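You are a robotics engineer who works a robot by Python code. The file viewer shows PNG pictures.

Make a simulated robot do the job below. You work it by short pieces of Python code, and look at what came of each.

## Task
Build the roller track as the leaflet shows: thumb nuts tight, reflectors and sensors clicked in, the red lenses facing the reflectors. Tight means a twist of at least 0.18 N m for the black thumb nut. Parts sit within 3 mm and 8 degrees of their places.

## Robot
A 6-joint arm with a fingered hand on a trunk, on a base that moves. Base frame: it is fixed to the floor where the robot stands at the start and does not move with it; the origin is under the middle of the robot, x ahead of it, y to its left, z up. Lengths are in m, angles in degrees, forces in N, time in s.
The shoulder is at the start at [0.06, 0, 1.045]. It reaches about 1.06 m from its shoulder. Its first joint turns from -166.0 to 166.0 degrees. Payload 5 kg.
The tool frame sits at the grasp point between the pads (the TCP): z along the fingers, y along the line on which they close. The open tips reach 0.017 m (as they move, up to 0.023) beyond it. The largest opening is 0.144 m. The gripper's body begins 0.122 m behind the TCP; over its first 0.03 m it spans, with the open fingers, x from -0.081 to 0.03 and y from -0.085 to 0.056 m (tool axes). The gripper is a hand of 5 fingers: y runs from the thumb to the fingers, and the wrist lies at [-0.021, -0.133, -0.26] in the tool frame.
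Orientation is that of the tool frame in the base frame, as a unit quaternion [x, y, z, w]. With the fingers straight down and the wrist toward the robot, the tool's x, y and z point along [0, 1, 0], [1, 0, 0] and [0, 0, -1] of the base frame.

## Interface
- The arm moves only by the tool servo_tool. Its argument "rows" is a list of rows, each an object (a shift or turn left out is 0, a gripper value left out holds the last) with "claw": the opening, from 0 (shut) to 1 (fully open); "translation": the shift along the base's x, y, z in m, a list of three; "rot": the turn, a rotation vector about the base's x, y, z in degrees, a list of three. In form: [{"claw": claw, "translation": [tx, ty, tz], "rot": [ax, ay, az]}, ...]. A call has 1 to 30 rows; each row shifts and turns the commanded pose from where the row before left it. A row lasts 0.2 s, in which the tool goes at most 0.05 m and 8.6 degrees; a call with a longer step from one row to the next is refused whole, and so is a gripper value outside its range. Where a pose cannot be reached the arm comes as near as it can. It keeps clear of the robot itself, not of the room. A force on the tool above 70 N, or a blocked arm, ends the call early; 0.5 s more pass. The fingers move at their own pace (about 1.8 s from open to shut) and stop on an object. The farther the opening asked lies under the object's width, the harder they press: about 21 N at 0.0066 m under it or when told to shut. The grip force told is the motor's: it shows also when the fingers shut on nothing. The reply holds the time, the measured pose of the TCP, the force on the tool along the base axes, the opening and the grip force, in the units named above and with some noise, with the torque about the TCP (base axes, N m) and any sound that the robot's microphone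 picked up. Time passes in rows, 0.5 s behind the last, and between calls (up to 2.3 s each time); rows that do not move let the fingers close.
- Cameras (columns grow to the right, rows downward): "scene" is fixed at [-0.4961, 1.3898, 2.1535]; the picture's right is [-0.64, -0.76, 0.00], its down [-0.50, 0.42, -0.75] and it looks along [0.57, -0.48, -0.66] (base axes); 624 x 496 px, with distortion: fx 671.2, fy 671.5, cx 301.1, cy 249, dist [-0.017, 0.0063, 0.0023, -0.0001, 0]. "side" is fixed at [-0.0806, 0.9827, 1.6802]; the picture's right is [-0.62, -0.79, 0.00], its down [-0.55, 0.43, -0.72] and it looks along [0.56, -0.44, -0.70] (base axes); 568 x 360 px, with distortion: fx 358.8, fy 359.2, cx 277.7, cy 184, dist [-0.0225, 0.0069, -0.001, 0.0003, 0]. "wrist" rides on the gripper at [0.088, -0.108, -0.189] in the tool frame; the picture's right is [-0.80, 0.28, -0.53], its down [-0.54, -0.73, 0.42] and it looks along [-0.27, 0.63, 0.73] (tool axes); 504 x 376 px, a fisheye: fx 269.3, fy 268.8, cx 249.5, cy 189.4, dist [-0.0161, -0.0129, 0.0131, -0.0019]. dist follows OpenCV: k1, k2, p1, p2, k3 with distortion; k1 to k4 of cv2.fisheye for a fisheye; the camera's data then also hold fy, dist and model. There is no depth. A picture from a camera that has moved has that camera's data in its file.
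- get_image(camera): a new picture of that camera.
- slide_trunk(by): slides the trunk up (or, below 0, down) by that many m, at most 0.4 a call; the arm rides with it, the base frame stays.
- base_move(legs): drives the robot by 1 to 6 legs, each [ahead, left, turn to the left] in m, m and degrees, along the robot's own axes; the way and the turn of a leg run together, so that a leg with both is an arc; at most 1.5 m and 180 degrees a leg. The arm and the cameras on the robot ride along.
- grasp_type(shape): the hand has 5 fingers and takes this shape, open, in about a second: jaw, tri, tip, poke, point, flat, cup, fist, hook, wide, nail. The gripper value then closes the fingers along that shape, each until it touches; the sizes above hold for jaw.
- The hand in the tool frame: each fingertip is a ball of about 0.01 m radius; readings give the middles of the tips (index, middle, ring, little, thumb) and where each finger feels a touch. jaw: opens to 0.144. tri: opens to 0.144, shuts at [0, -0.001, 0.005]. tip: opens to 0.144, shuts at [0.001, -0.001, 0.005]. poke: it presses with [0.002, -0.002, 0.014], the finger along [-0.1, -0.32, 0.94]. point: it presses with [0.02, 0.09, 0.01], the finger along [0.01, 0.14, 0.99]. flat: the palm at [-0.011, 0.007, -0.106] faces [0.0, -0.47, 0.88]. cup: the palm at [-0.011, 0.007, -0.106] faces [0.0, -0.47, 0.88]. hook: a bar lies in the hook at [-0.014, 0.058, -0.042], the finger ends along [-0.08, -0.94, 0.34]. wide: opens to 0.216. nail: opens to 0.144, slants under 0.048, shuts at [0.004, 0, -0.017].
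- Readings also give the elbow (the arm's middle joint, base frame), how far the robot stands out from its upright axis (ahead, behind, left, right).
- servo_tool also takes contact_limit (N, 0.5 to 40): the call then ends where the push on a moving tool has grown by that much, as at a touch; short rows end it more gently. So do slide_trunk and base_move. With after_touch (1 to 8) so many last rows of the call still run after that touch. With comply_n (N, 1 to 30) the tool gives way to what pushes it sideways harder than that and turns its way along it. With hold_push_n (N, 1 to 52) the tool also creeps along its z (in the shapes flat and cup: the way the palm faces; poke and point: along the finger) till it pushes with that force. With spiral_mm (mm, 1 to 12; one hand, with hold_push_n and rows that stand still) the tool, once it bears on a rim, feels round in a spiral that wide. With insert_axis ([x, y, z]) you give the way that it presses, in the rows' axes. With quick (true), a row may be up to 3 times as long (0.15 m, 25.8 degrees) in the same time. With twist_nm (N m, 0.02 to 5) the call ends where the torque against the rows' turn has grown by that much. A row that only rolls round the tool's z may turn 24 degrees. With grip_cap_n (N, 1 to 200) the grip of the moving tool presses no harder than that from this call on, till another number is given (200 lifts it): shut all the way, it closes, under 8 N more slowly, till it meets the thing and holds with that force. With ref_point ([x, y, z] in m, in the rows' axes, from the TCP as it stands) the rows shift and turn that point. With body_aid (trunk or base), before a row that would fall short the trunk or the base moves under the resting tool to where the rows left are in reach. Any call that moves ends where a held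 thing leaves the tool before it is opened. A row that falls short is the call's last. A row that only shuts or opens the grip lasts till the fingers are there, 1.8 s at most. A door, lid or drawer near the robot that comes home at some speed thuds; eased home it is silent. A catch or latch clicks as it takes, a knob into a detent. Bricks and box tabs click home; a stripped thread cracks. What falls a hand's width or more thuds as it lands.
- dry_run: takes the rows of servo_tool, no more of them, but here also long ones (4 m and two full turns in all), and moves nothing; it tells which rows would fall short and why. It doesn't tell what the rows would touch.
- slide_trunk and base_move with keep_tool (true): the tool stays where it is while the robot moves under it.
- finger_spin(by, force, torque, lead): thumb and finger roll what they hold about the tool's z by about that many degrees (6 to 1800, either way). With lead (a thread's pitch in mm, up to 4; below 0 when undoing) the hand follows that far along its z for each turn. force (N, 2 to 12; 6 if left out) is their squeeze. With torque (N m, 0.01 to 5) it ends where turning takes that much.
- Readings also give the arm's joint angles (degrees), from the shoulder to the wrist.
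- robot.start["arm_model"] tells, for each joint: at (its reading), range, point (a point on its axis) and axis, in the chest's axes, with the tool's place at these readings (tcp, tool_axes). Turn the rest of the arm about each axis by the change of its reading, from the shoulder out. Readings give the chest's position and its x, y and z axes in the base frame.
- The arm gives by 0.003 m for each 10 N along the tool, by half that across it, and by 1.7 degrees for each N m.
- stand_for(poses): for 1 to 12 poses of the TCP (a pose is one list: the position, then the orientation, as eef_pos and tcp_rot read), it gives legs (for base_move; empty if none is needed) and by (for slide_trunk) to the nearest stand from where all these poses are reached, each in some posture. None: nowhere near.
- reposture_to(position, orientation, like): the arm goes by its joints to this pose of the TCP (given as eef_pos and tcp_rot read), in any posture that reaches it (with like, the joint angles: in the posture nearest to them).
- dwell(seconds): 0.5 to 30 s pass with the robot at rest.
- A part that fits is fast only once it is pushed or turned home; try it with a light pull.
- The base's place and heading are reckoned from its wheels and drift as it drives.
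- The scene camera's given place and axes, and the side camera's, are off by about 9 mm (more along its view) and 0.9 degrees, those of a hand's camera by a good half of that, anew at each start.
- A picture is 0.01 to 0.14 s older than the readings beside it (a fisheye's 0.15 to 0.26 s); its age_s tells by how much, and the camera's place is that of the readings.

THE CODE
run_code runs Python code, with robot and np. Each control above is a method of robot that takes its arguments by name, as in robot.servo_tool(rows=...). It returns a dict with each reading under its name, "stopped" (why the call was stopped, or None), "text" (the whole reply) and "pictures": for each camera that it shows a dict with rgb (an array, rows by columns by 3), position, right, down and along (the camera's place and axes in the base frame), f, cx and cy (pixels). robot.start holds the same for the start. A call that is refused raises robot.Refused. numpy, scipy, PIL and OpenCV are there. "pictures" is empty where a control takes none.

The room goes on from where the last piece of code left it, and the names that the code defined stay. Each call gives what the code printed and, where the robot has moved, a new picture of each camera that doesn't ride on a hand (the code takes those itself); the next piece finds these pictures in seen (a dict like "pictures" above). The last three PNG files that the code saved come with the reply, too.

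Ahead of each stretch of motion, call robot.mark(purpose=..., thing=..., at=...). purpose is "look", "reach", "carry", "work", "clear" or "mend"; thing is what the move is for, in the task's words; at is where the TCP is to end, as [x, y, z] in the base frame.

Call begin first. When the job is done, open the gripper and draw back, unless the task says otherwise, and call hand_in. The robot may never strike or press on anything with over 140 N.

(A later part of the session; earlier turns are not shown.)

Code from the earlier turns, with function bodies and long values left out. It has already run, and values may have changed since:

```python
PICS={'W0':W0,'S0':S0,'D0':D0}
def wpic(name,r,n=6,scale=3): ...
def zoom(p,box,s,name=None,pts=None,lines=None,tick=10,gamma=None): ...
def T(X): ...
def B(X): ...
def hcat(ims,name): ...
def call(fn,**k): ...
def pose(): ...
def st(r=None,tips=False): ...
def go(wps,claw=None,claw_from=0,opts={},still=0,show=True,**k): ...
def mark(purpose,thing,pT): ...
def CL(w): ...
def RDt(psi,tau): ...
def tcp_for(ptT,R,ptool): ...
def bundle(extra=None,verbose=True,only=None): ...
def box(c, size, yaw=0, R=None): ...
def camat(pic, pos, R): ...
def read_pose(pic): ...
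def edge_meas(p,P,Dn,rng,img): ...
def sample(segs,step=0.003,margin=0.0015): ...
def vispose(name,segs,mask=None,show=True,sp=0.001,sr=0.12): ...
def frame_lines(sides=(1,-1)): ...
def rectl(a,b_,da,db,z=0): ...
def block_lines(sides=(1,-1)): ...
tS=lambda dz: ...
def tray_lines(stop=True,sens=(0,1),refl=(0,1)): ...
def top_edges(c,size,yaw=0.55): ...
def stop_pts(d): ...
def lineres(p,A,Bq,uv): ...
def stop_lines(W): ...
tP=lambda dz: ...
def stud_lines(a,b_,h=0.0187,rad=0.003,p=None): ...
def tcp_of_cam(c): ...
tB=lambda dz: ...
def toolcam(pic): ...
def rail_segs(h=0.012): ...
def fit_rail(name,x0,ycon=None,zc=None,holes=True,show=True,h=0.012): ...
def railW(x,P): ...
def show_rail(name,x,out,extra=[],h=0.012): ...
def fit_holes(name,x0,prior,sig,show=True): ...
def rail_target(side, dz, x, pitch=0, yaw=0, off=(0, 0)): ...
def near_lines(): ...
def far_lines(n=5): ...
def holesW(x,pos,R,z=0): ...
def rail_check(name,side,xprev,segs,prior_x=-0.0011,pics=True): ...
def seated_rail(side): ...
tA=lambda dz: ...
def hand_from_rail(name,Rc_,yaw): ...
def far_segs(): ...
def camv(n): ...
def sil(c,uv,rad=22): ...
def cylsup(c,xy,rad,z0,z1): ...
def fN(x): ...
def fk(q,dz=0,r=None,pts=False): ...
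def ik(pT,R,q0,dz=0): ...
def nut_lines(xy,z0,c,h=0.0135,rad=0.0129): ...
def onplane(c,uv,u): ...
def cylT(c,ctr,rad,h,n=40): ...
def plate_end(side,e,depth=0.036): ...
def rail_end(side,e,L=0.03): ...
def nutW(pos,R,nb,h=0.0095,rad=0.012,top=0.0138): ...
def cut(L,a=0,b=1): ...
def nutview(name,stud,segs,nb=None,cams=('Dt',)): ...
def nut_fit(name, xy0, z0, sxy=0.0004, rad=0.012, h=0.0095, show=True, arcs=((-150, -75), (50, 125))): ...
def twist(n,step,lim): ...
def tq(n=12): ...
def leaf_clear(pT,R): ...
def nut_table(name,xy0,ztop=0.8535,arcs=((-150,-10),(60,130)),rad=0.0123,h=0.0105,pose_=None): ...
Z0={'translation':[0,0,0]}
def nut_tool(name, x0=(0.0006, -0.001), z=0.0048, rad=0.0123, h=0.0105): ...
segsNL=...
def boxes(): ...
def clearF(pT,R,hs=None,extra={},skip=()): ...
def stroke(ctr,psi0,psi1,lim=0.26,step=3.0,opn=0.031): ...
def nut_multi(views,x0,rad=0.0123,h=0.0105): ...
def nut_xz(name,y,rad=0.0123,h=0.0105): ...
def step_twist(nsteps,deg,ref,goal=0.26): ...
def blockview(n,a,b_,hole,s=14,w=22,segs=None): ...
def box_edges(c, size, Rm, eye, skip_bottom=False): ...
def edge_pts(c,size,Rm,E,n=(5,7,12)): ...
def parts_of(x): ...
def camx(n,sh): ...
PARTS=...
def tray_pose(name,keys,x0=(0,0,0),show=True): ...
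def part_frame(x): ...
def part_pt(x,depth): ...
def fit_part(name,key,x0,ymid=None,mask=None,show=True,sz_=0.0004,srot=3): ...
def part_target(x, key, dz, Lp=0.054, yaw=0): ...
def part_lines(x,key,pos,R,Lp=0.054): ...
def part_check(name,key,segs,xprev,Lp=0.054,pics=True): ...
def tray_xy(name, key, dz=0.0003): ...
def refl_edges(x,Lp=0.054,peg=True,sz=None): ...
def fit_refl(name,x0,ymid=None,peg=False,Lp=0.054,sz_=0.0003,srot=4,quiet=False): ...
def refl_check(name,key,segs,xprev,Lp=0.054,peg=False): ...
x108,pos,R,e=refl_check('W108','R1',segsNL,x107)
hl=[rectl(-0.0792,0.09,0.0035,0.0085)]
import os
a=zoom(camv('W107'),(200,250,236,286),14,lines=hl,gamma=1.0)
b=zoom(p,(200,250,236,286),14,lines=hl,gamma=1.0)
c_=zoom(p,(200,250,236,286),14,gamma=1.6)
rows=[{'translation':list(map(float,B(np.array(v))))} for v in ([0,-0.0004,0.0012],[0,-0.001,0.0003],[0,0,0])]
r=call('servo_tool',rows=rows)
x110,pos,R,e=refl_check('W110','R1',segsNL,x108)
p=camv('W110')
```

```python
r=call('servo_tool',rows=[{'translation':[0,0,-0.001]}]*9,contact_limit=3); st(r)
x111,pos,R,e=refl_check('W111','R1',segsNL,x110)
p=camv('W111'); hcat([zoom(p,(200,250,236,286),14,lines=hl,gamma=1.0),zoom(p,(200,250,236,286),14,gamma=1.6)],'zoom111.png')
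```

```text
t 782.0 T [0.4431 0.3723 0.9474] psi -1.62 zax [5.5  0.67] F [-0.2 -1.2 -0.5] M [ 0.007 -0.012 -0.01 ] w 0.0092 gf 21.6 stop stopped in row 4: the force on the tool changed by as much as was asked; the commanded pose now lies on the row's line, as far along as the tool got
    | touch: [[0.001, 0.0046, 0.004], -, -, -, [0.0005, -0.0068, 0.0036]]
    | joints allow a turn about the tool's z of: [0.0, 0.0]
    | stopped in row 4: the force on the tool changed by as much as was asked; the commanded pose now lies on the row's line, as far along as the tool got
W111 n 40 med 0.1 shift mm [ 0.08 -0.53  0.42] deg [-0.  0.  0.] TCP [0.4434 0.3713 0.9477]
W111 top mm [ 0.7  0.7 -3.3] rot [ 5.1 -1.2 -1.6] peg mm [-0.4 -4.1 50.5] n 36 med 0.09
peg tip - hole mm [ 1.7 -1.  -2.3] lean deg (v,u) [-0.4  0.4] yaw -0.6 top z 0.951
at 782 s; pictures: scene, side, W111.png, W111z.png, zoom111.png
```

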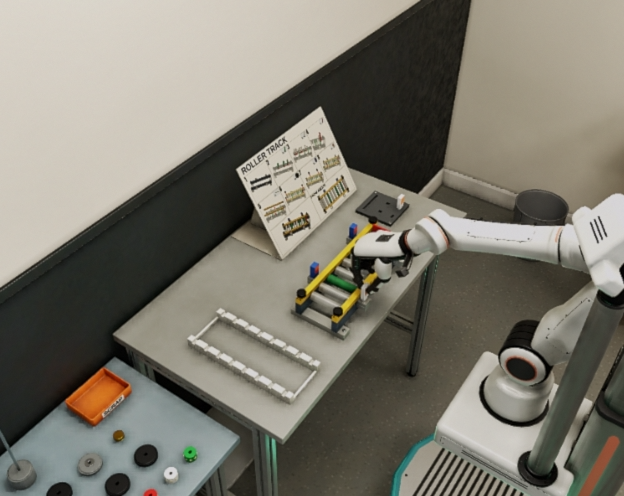

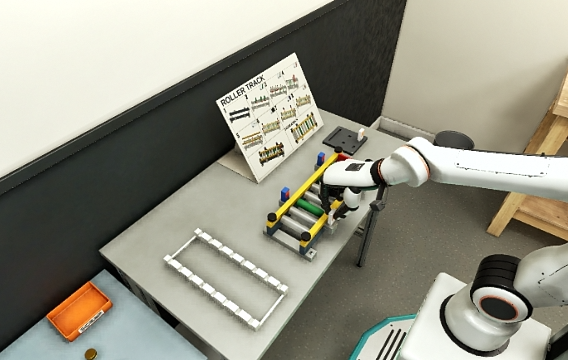

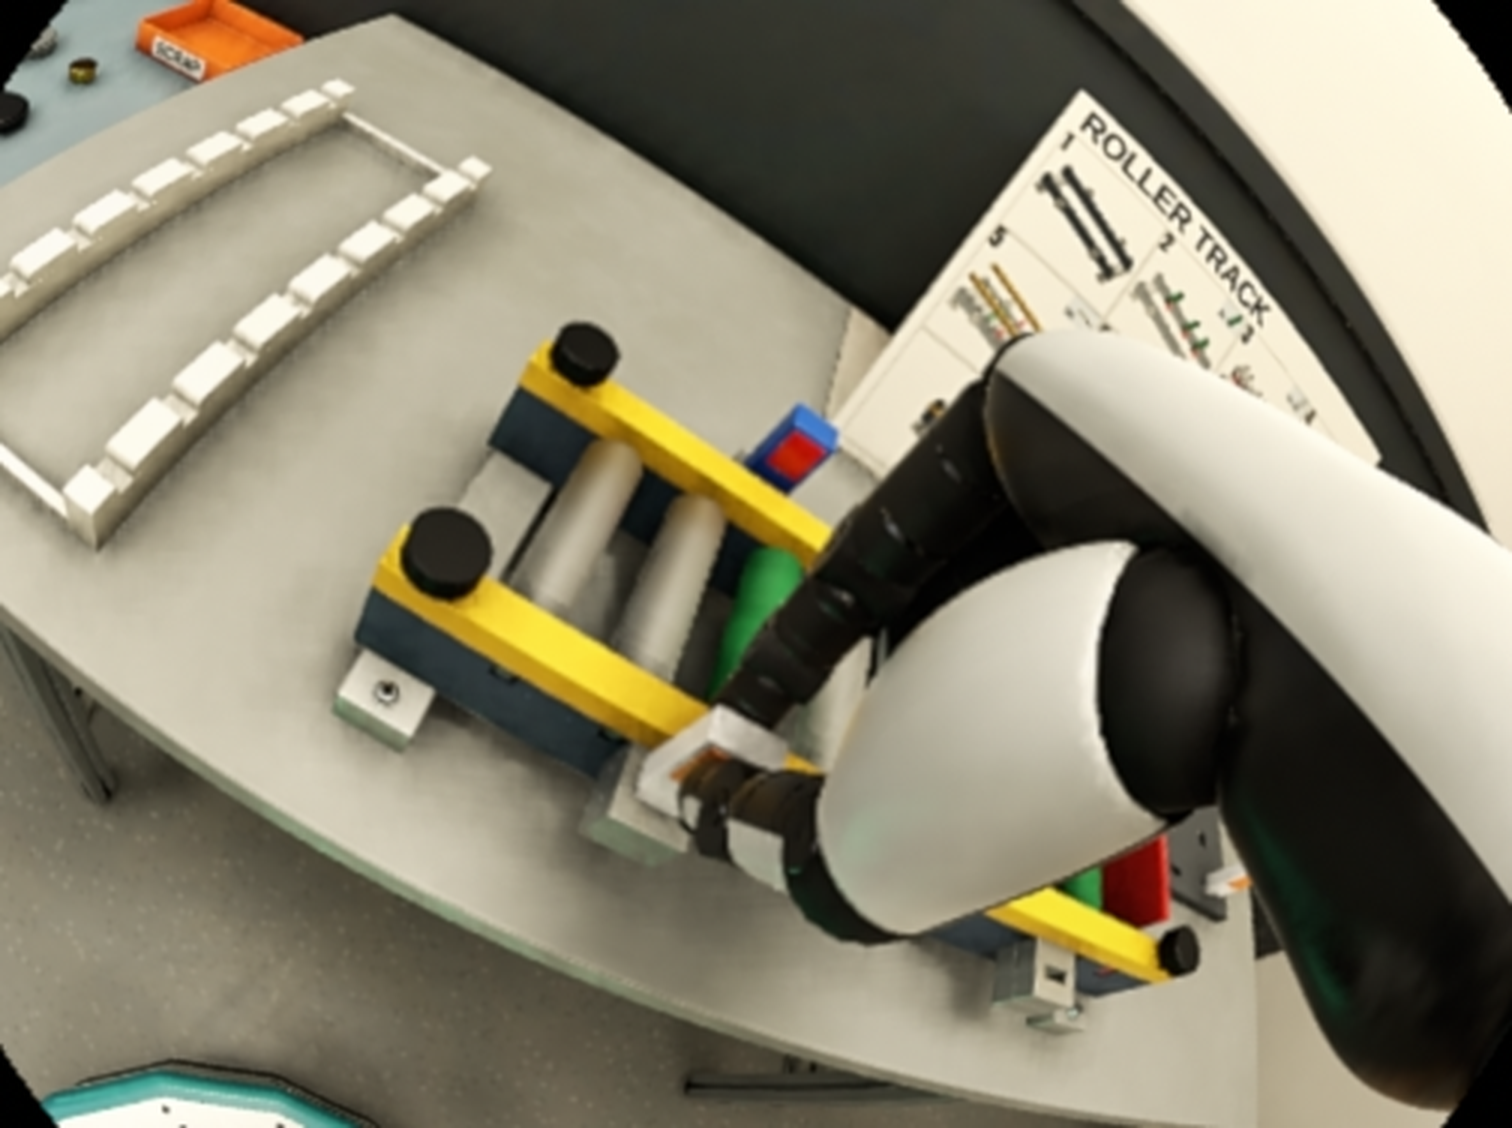

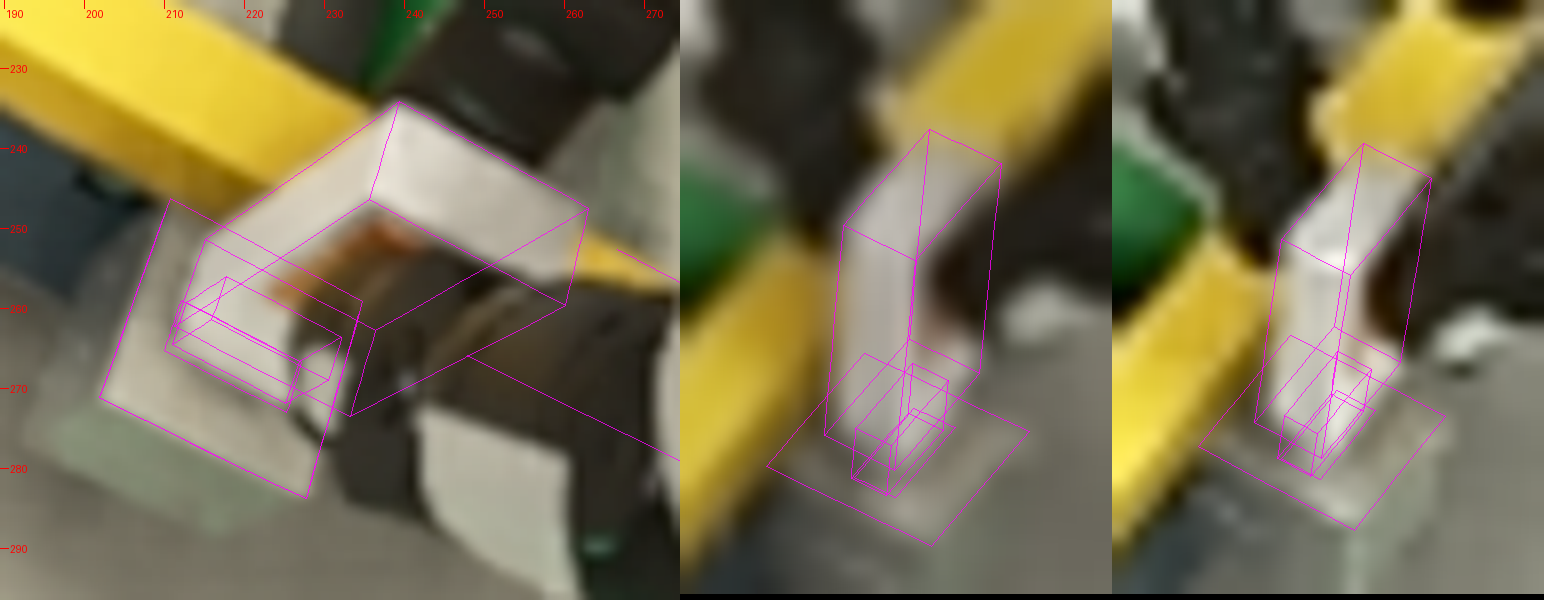

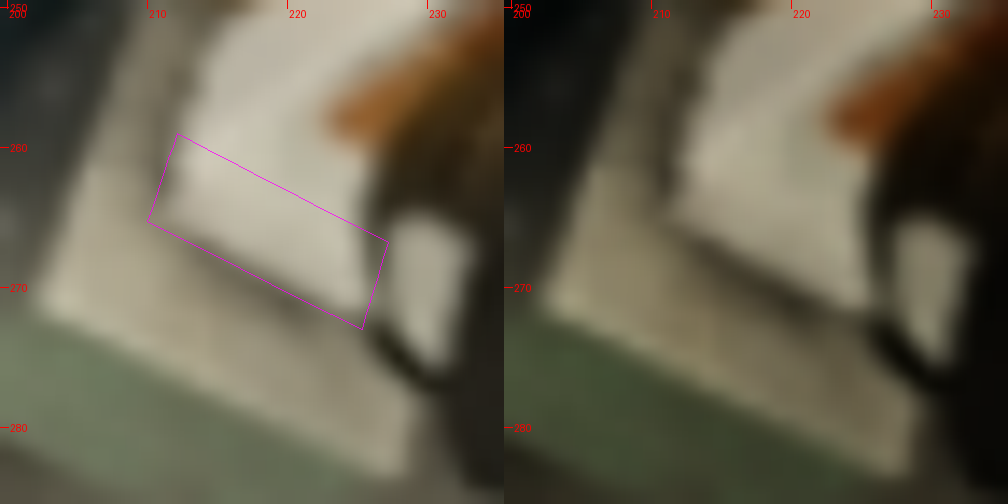

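```python
r=call('servo_tool',rows=[{'translation':[0,0,-0.001]}]*8,contact_limit=5); st(r)
x112,pos,R,e=refl_check('W112','R1',segsNL,x111)
```

```text
t 783.9 T [0.4432 0.3714 0.9399] psi -1.63 zax [5.59 0.74] F [0.2 0.9 0.4] M [-0.005 -0.019 -0.04 ] w 0.0092 gf 21.2 stop None
    | touch: [[0.0014, 0.0057, 0.0058], -, -, -, [0.0012, -0.0069, 0.0038]]
    | joints allow a turn about the tool's z of: [0.0, 0.0]
W112 n 38 med 0.11 shift mm [-0.15 -0.72  1.76] deg [-0.  0.  0.] TCP [0.4433 0.3706 0.9419]
W112 top mm [ 0.8  0.8 -3.3] rot [ 4.8 -0.9 -2.8] peg mm [-0.1 -3.7 50.5] n 36 med 0.09
peg tip - hole mm [ 2.1 -1.4 -8. ] lean deg (v,u) [-0.8  0.1] yaw 0.6 top z 0.9453
at 784 s; pictures: scene, side, W112.png, W112z.png
```

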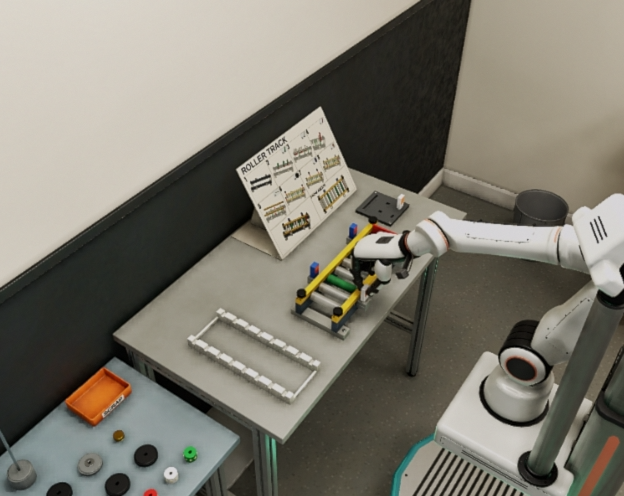

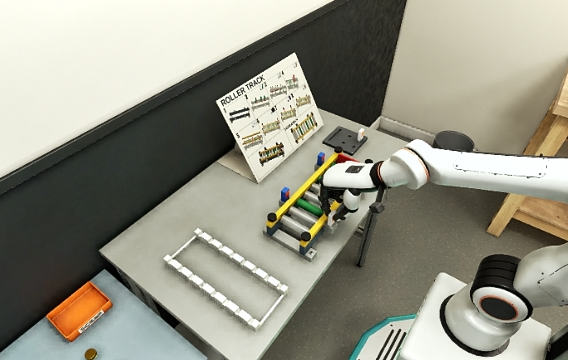

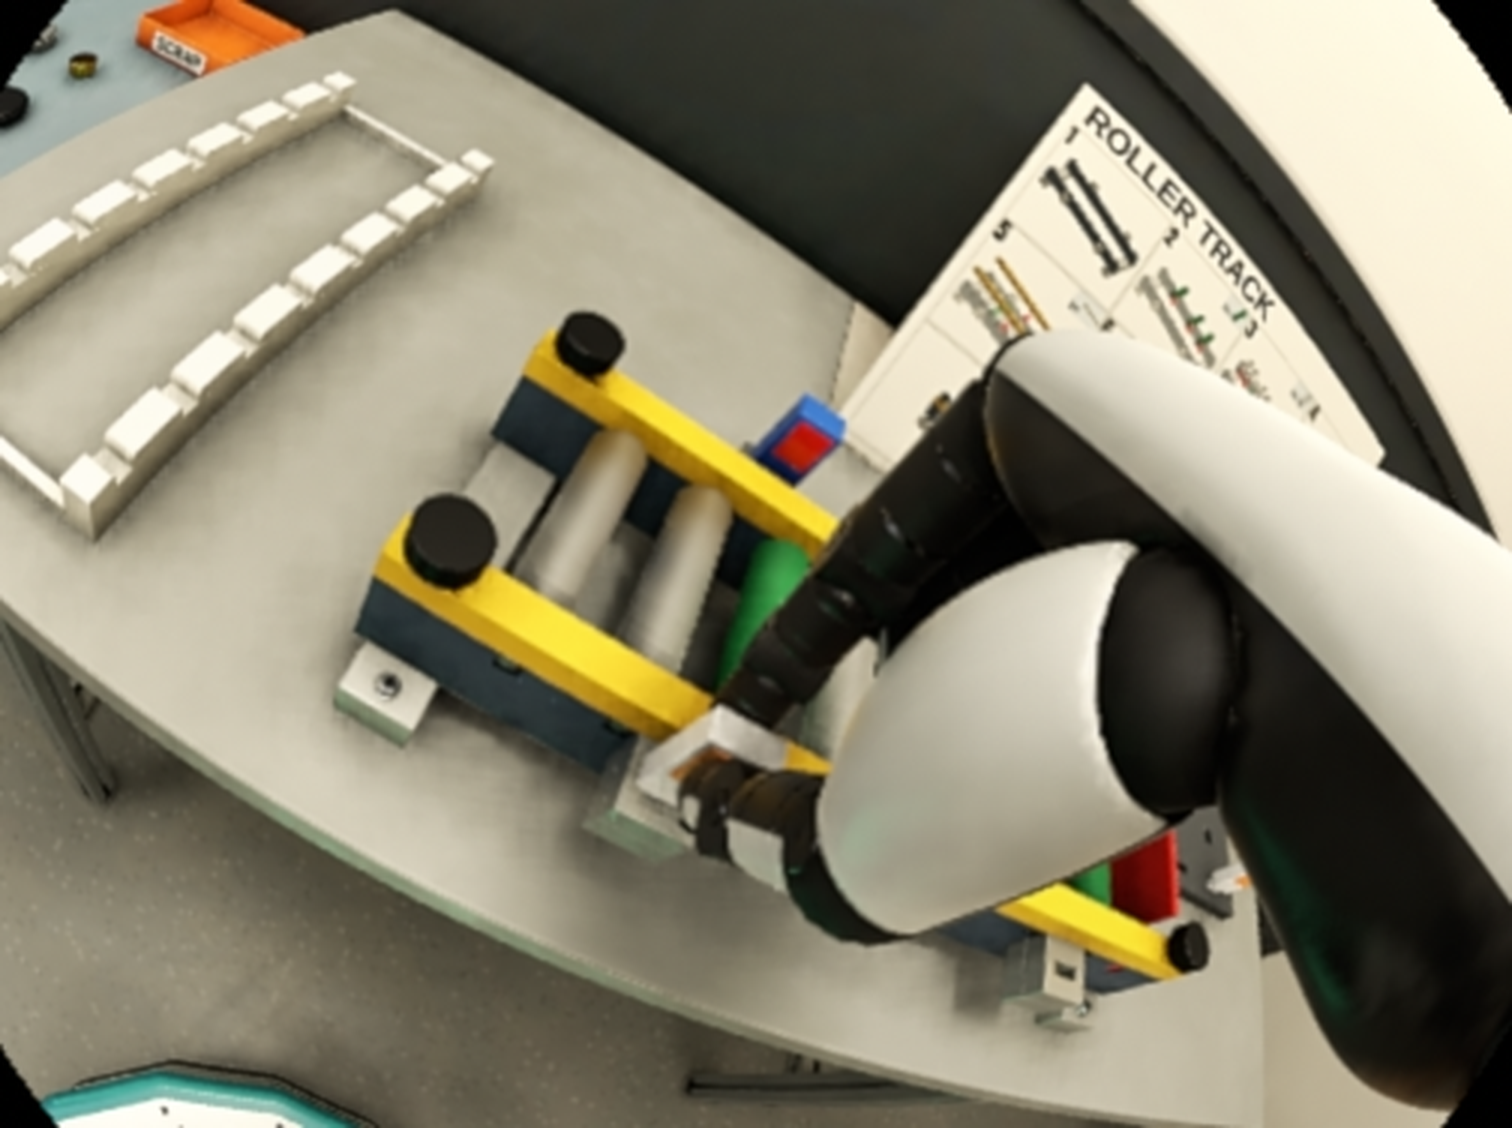

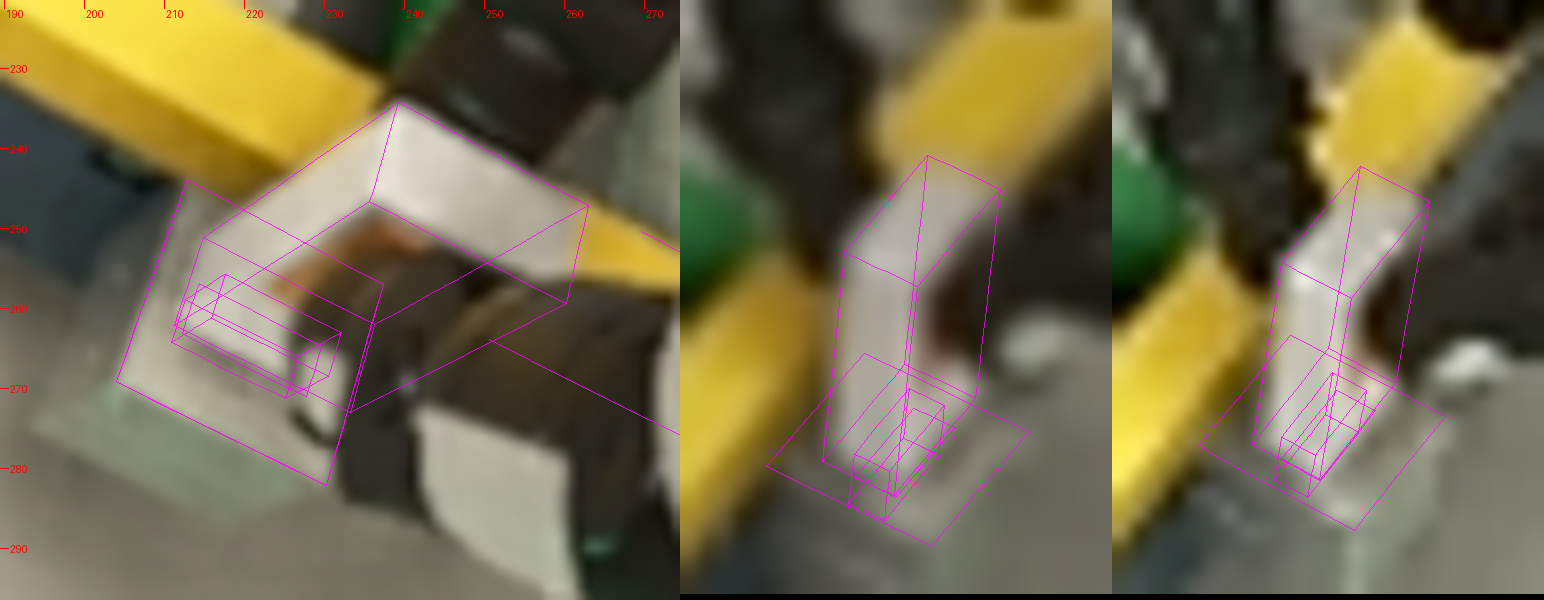

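```python
r=call('servo_tool',rows=[{'translation':[0,0,-0.001]}]*15+[Z0]*1,contact_limit=15); st(r)
x113,pos,R,e=refl_check('W113','R1',segsNL,x112)
```

```text
t 787.0 T [0.4437 0.3716 0.9366] psi -1.63 zax [6.   0.76] F [-1.9  1.8  4.1] M [-0.012 -0.007  0.04 ] w 0.0092 gf 21.1 stop stopped in row 13: the force on the tool changed by as much as was asked; the commanded pose now lies on the row's line, as far along as the tool got
    | touch: [[0.0014, 0.0049, 0.0037], -, -, -, [0.0005, -0.0062, 0.004]]
    | joints allow a turn about the tool's z of: [0.0, 0.0]
    | heard: snap
    | stopped in row 13: the force on the tool changed by as much as was asked; the commanded pose now lies on the row's line, as far along as the tool got
W113 n 37 med 0.13 shift mm [ 0.24 -0.52  0.42] deg [-0.  0.  0.] TCP [0.4433 0.3708 0.9364]
W113 top mm [ 0.5  0.8 -3.4] rot [ 9.7  2.7 -3.7] peg mm [ 2.7 -8.4 49.7] n 36 med 0.13
peg tip - hole mm [ -2.3   1.8 -13.2] lean deg (v,u) [ 3.7 -3.3] yaw 1.8 top z 0.9399
at 787 s; pictures: scene, side, W113.png, W113z.png
```

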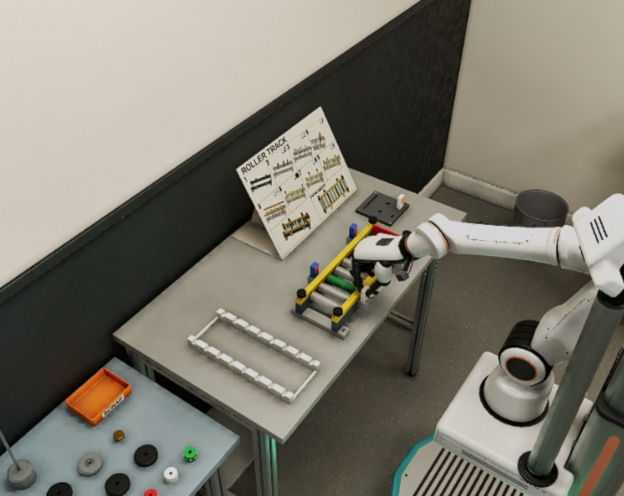

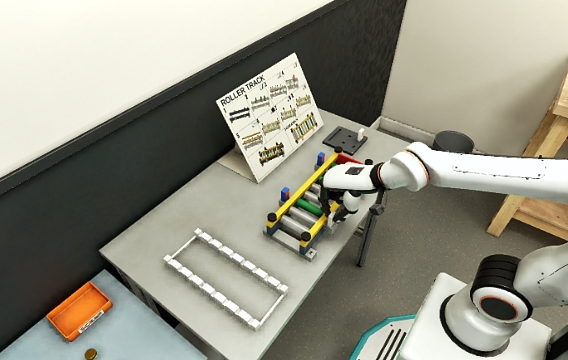

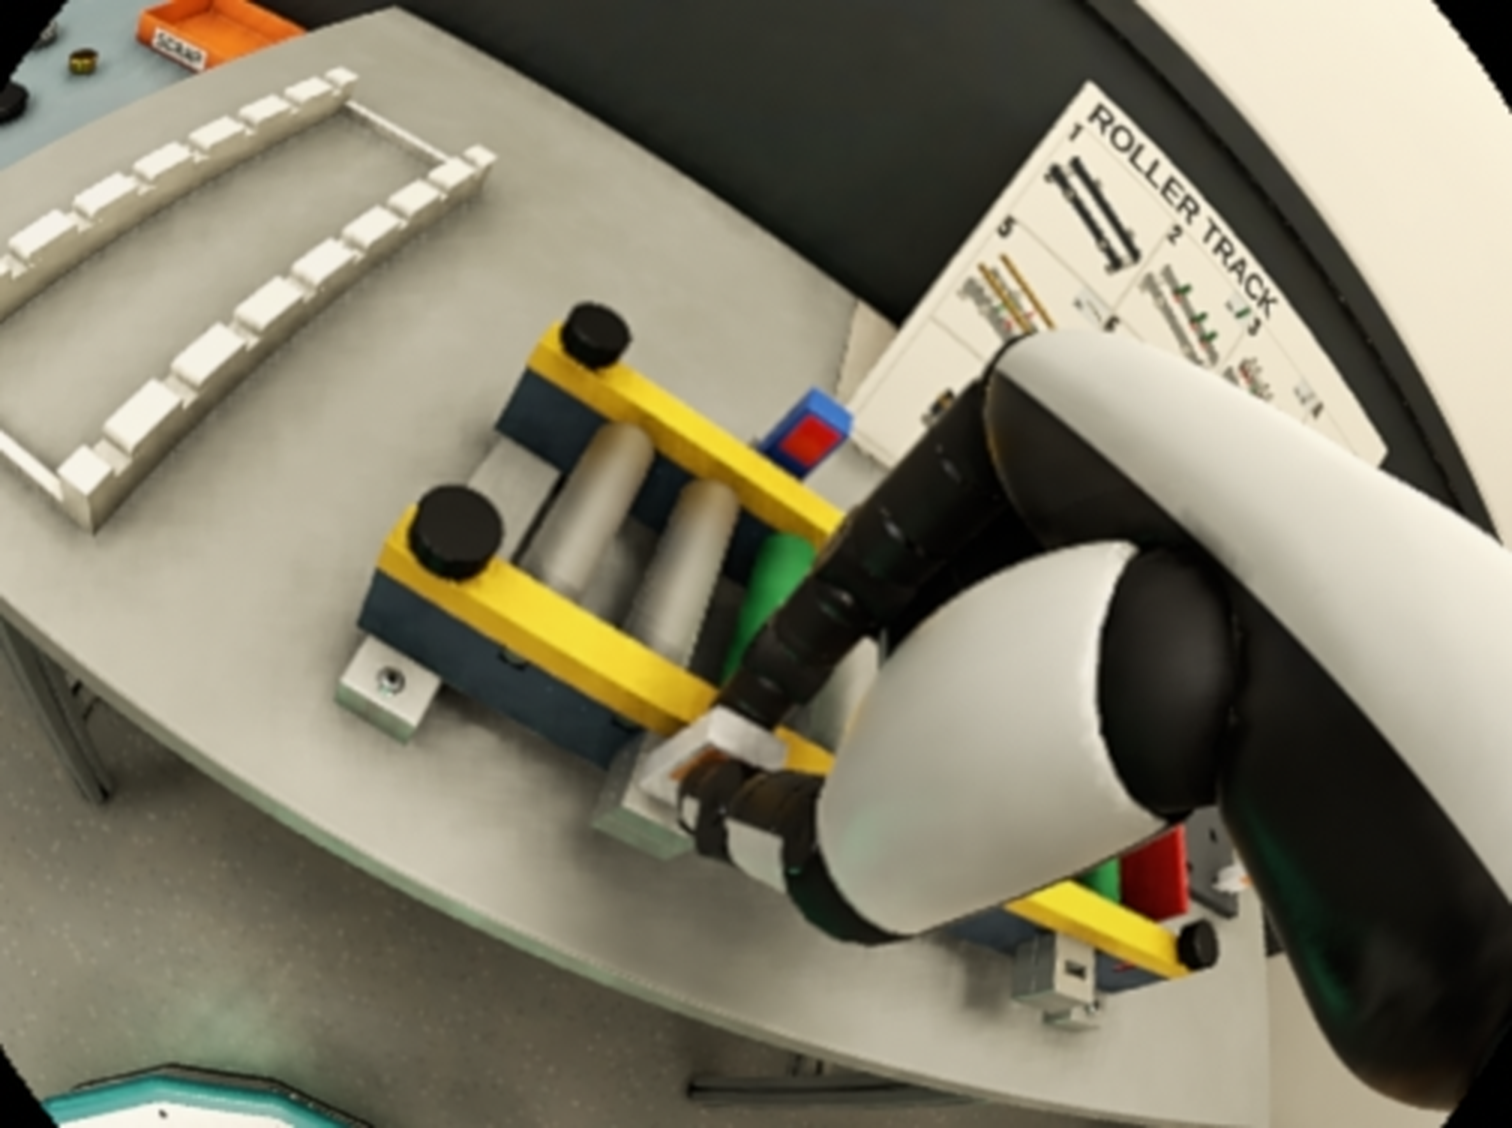

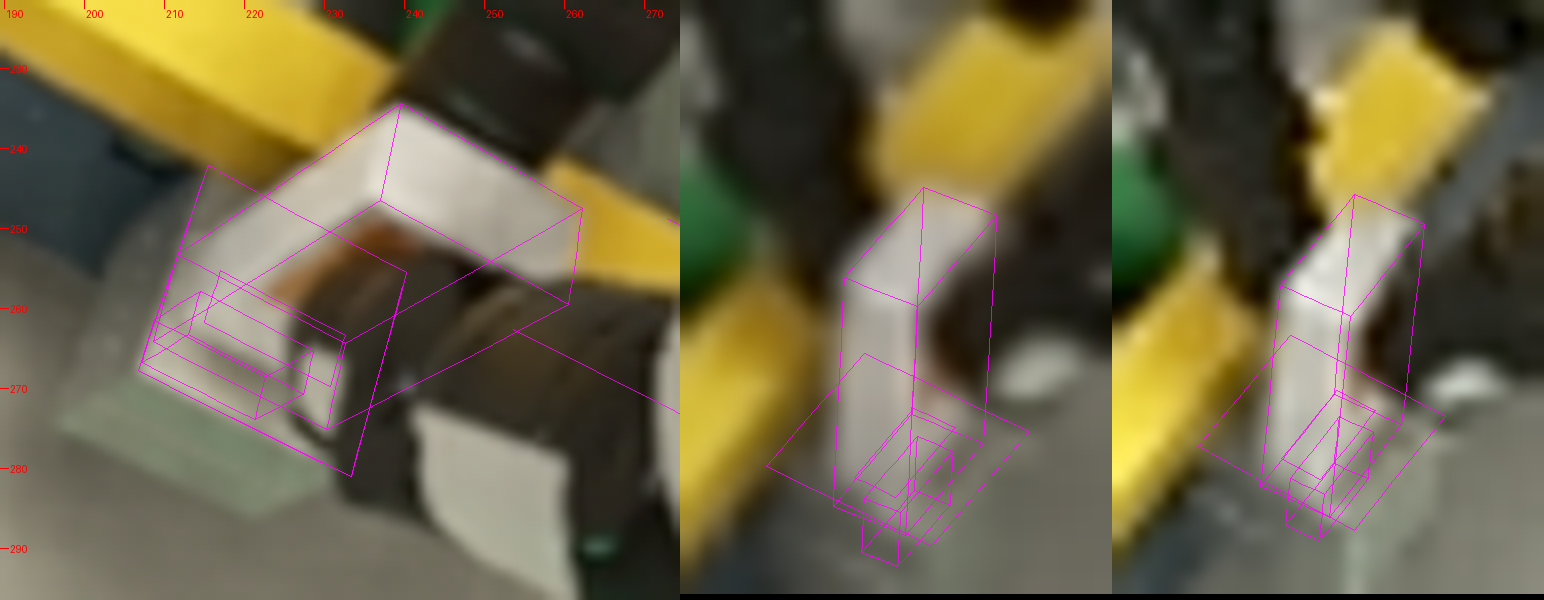

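```python
r=call('servo_tool',rows=[{'translation':[0,0,0.0008]}]*4+[Z0]*3,contact_limit=8); st(r)
Fz=T(r['contact_force'])[2]
if Fz<-1.2:
    p0=T(pose()[0])
    mark('clear','white reflector 1',p0+[0,0,0.04])
    r=call('servo_tool',rows=[{'claw':CL(0.022)}]); st(r)
    Rs2=RDt(-1.0,4.5)
    top=PARTS['R2'][0]; tg=tcp_for(top+[0.0,0,-0.008],Rs2,[0.0005,-0.001,0.005]); print(tg)
    above=np.array([tg[0]-0.0015,tg[1]+0.0008,0.925])
    mark('reach','white reflector 2',tg)
    p0=T(pose()[0])
    wps=[(p0+[0,0,0.043],None),(np.array([above[0],above[1],0.975]),Rs2),(above,Rs2)]
    r=go(wps,vmax=[0.02,0.045,0.018],blend=[0.012,0.035])
    wpic('W114',r); pos,R=tray_pose('W114',['R2'],x0=(0.0012,-0.001,0)); pos,R=tray_xy('W114','R2'); print(r['fingertips'])
```

```text
t 788.5 T [0.4438 0.3721 0.9373] psi -1.62 zax [5.65 0.65] F [-0.5 -1.4 -7.4] M [ 0.004 -0.022 -0.03 ] w 0.009 gf 21.0 stop None
    | mean force: [0.73, -1.94, -5.49]
    | touch: [[0.0009, 0.0051, 0.0053], -, -, -, [0.0004, -0.0071, 0.0042]]
    | joints allow a turn about the tool's z of: [0.0, 0.0]
t 790.9 T [0.4439 0.3726 0.937 ] psi -1.63 zax [6.   0.76] F [-0.5 -0.3 -0.5] M [-0.005 -0.019 -0.02 ] w 0.0241 gf 0.0 stop None
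    | mean force: [-0.24, -0.88, -0.64]
    | joints allow a turn about the tool's z of: [0.0, 0.0]
[ 0.584  -0.0831  0.8946]
t 795.7 T [ 0.5818 -0.0844  0.9274] psi -0.95 zax [4.1  0.08] F [ 0.9 -0.8 -0.1] M [ 0.007 -0.012 -0.02 ] w 0.0241 gf 0.1 stop None
    | joints allow a turn about the tool's z of: [140.0, -50.0]
W114 shift [-1.8  0.8  4.9] TCP [ 0.5801 -0.0835  0.9317] med 0.23 {'R2': [0.9, 0.8, 34.4]}
shift [ 0.6 -1.   0.3] TCP [ 0.5825 -0.0852  0.9271]
[[-0.0002, 0.0217, 0.0063], [-0.0119, -0.0058, -0.0663], [-0.0344, -0.0098, -0.0788], [-0.0517, -0.0126, -0.088], [0.0002, -0.0219, 0.004]]
at 796 s; pictures: scene, side, W114.png
```

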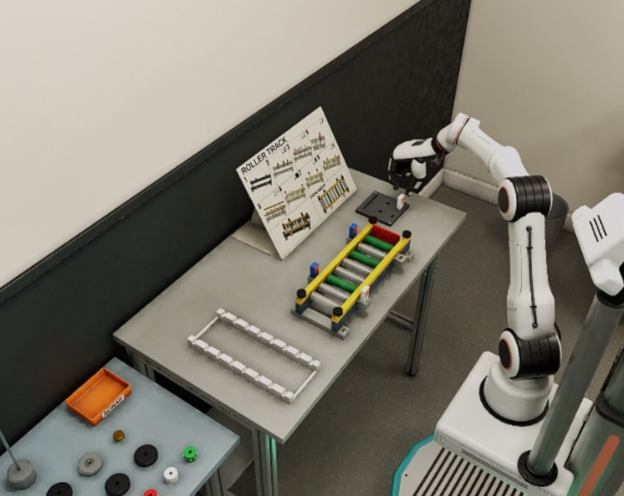

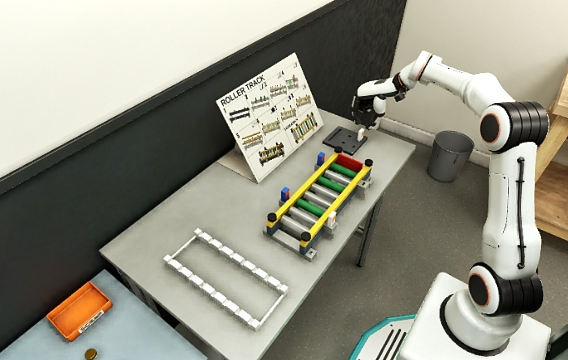

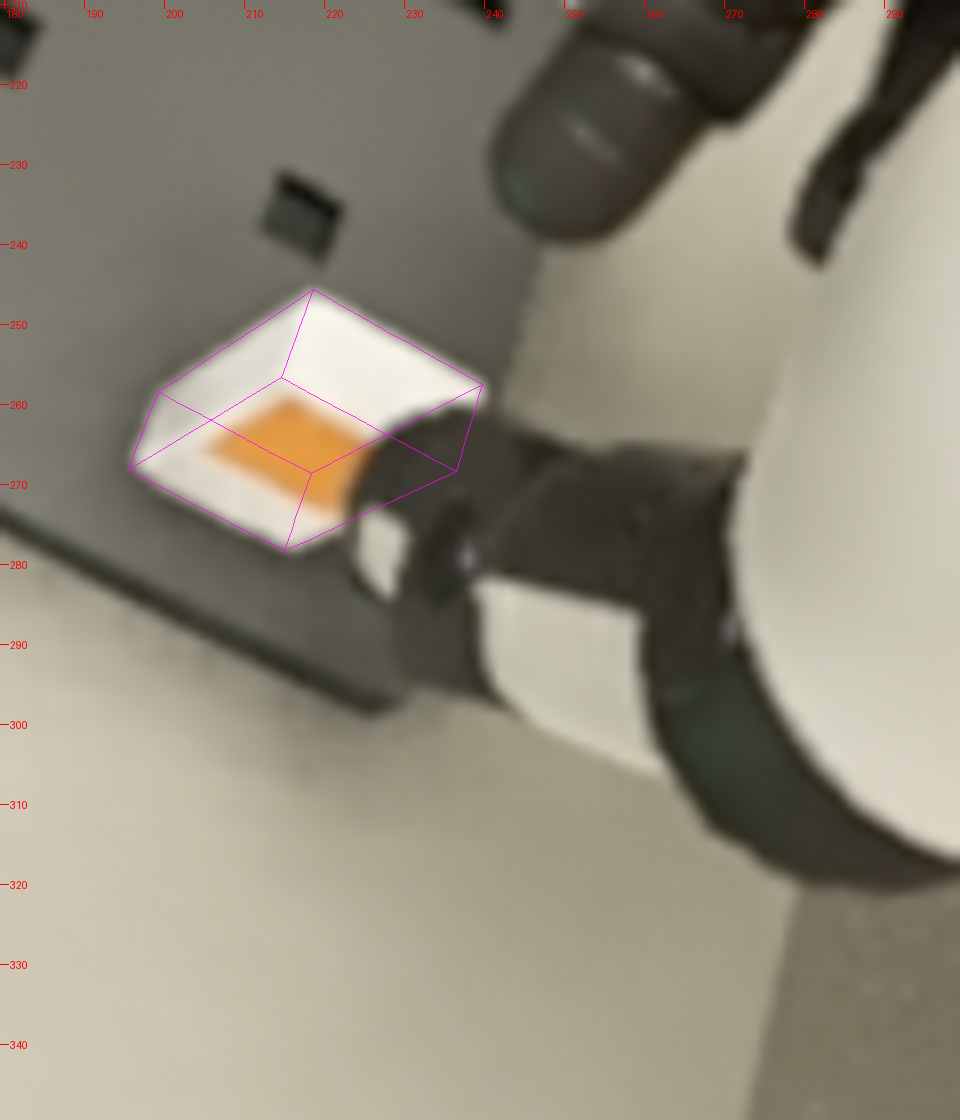

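```python
t2=tg+[-0.0015,-0.0008,0]
r=go([(t2+[0,0,0.014],R),(t2,R)],start=(pos,R),vmax=0.005,blend=0.003,acc=0.4,opts=dict(contact_limit=2.5))
wpic('W115',r); xa,_,_=fit_refl('W115',[0.0005,-0.001,-0.003,4,0,-1.5])
if not r['stopped']:
    r=call('servo_tool',rows=[{'claw':0},Z0],grip_cap_n=21); st(r,tips=True)
    wpic('W116',r); tch=r['touch']; ym=(tch[0][1]+tch[4][1])/2
    x116,L,c=fit_refl('W116',[0.0005,0,-0.0031,5,0,-1.5],ymid=ym)
    hcat([zoom(toolcam(PICS['W115']),(200,222,275,290),9,gamma=.8),zoom(c,(200,222,275,290),9,gamma=.8)],'W116z.png')
```

```text
t 798.0 T [ 0.582  -0.0824  0.8948] psi -0.95 zax [4.1  0.08] F [-0.4  0.   0.7] M [-0.027 -0.024  0.   ] w 0.0241 gf 0.1 stop None
    | joints allow a turn about the tool's z of: [30.0, -60.0]
W115 top mm [-0.3  1.3 -3. ] rot [ 3.2 -1.  -0.9] peg mm [-1.3 -1.7 51. ] n 36 med 0.06
t 799.7 T [ 0.5818 -0.0826  0.8946] psi -0.95 zax [4.1  0.08] F [ 0.9 -0.  -0.2] M [ 0.014 -0.024 -0.01 ] w 0.0091 gf 21.1 stop None
    | mean force: [0.15, 0.03, 0.14]
    | touch: [[0.0007, 0.0037, 0.0049], -, -, -, [0.0003, -0.0079, 0.0038]]
    | joints allow a turn about the tool's z of: [30.0, -60.0]
    tips [[0.0019, 0.0112, 0.0048], [-0.0119, -0.0065, -0.0789], [-0.0348, -0.0087, -0.0883], [-0.0508, -0.0089, -0.0961], [0.0002, -0.0168, 0.0051]] q [46.8, 29.0, 0.0, 80.6, 26.0, 55.0, -82.9]
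W116 top mm [ 0.2  0.2 -3.2] rot [ 1.3 -1.  -2.4] peg mm [-0.8 -1.1 50.8] n 36 med 0.06
at 800 s; pictures: scene, side, W115.png, W116.png, W116z.png
```

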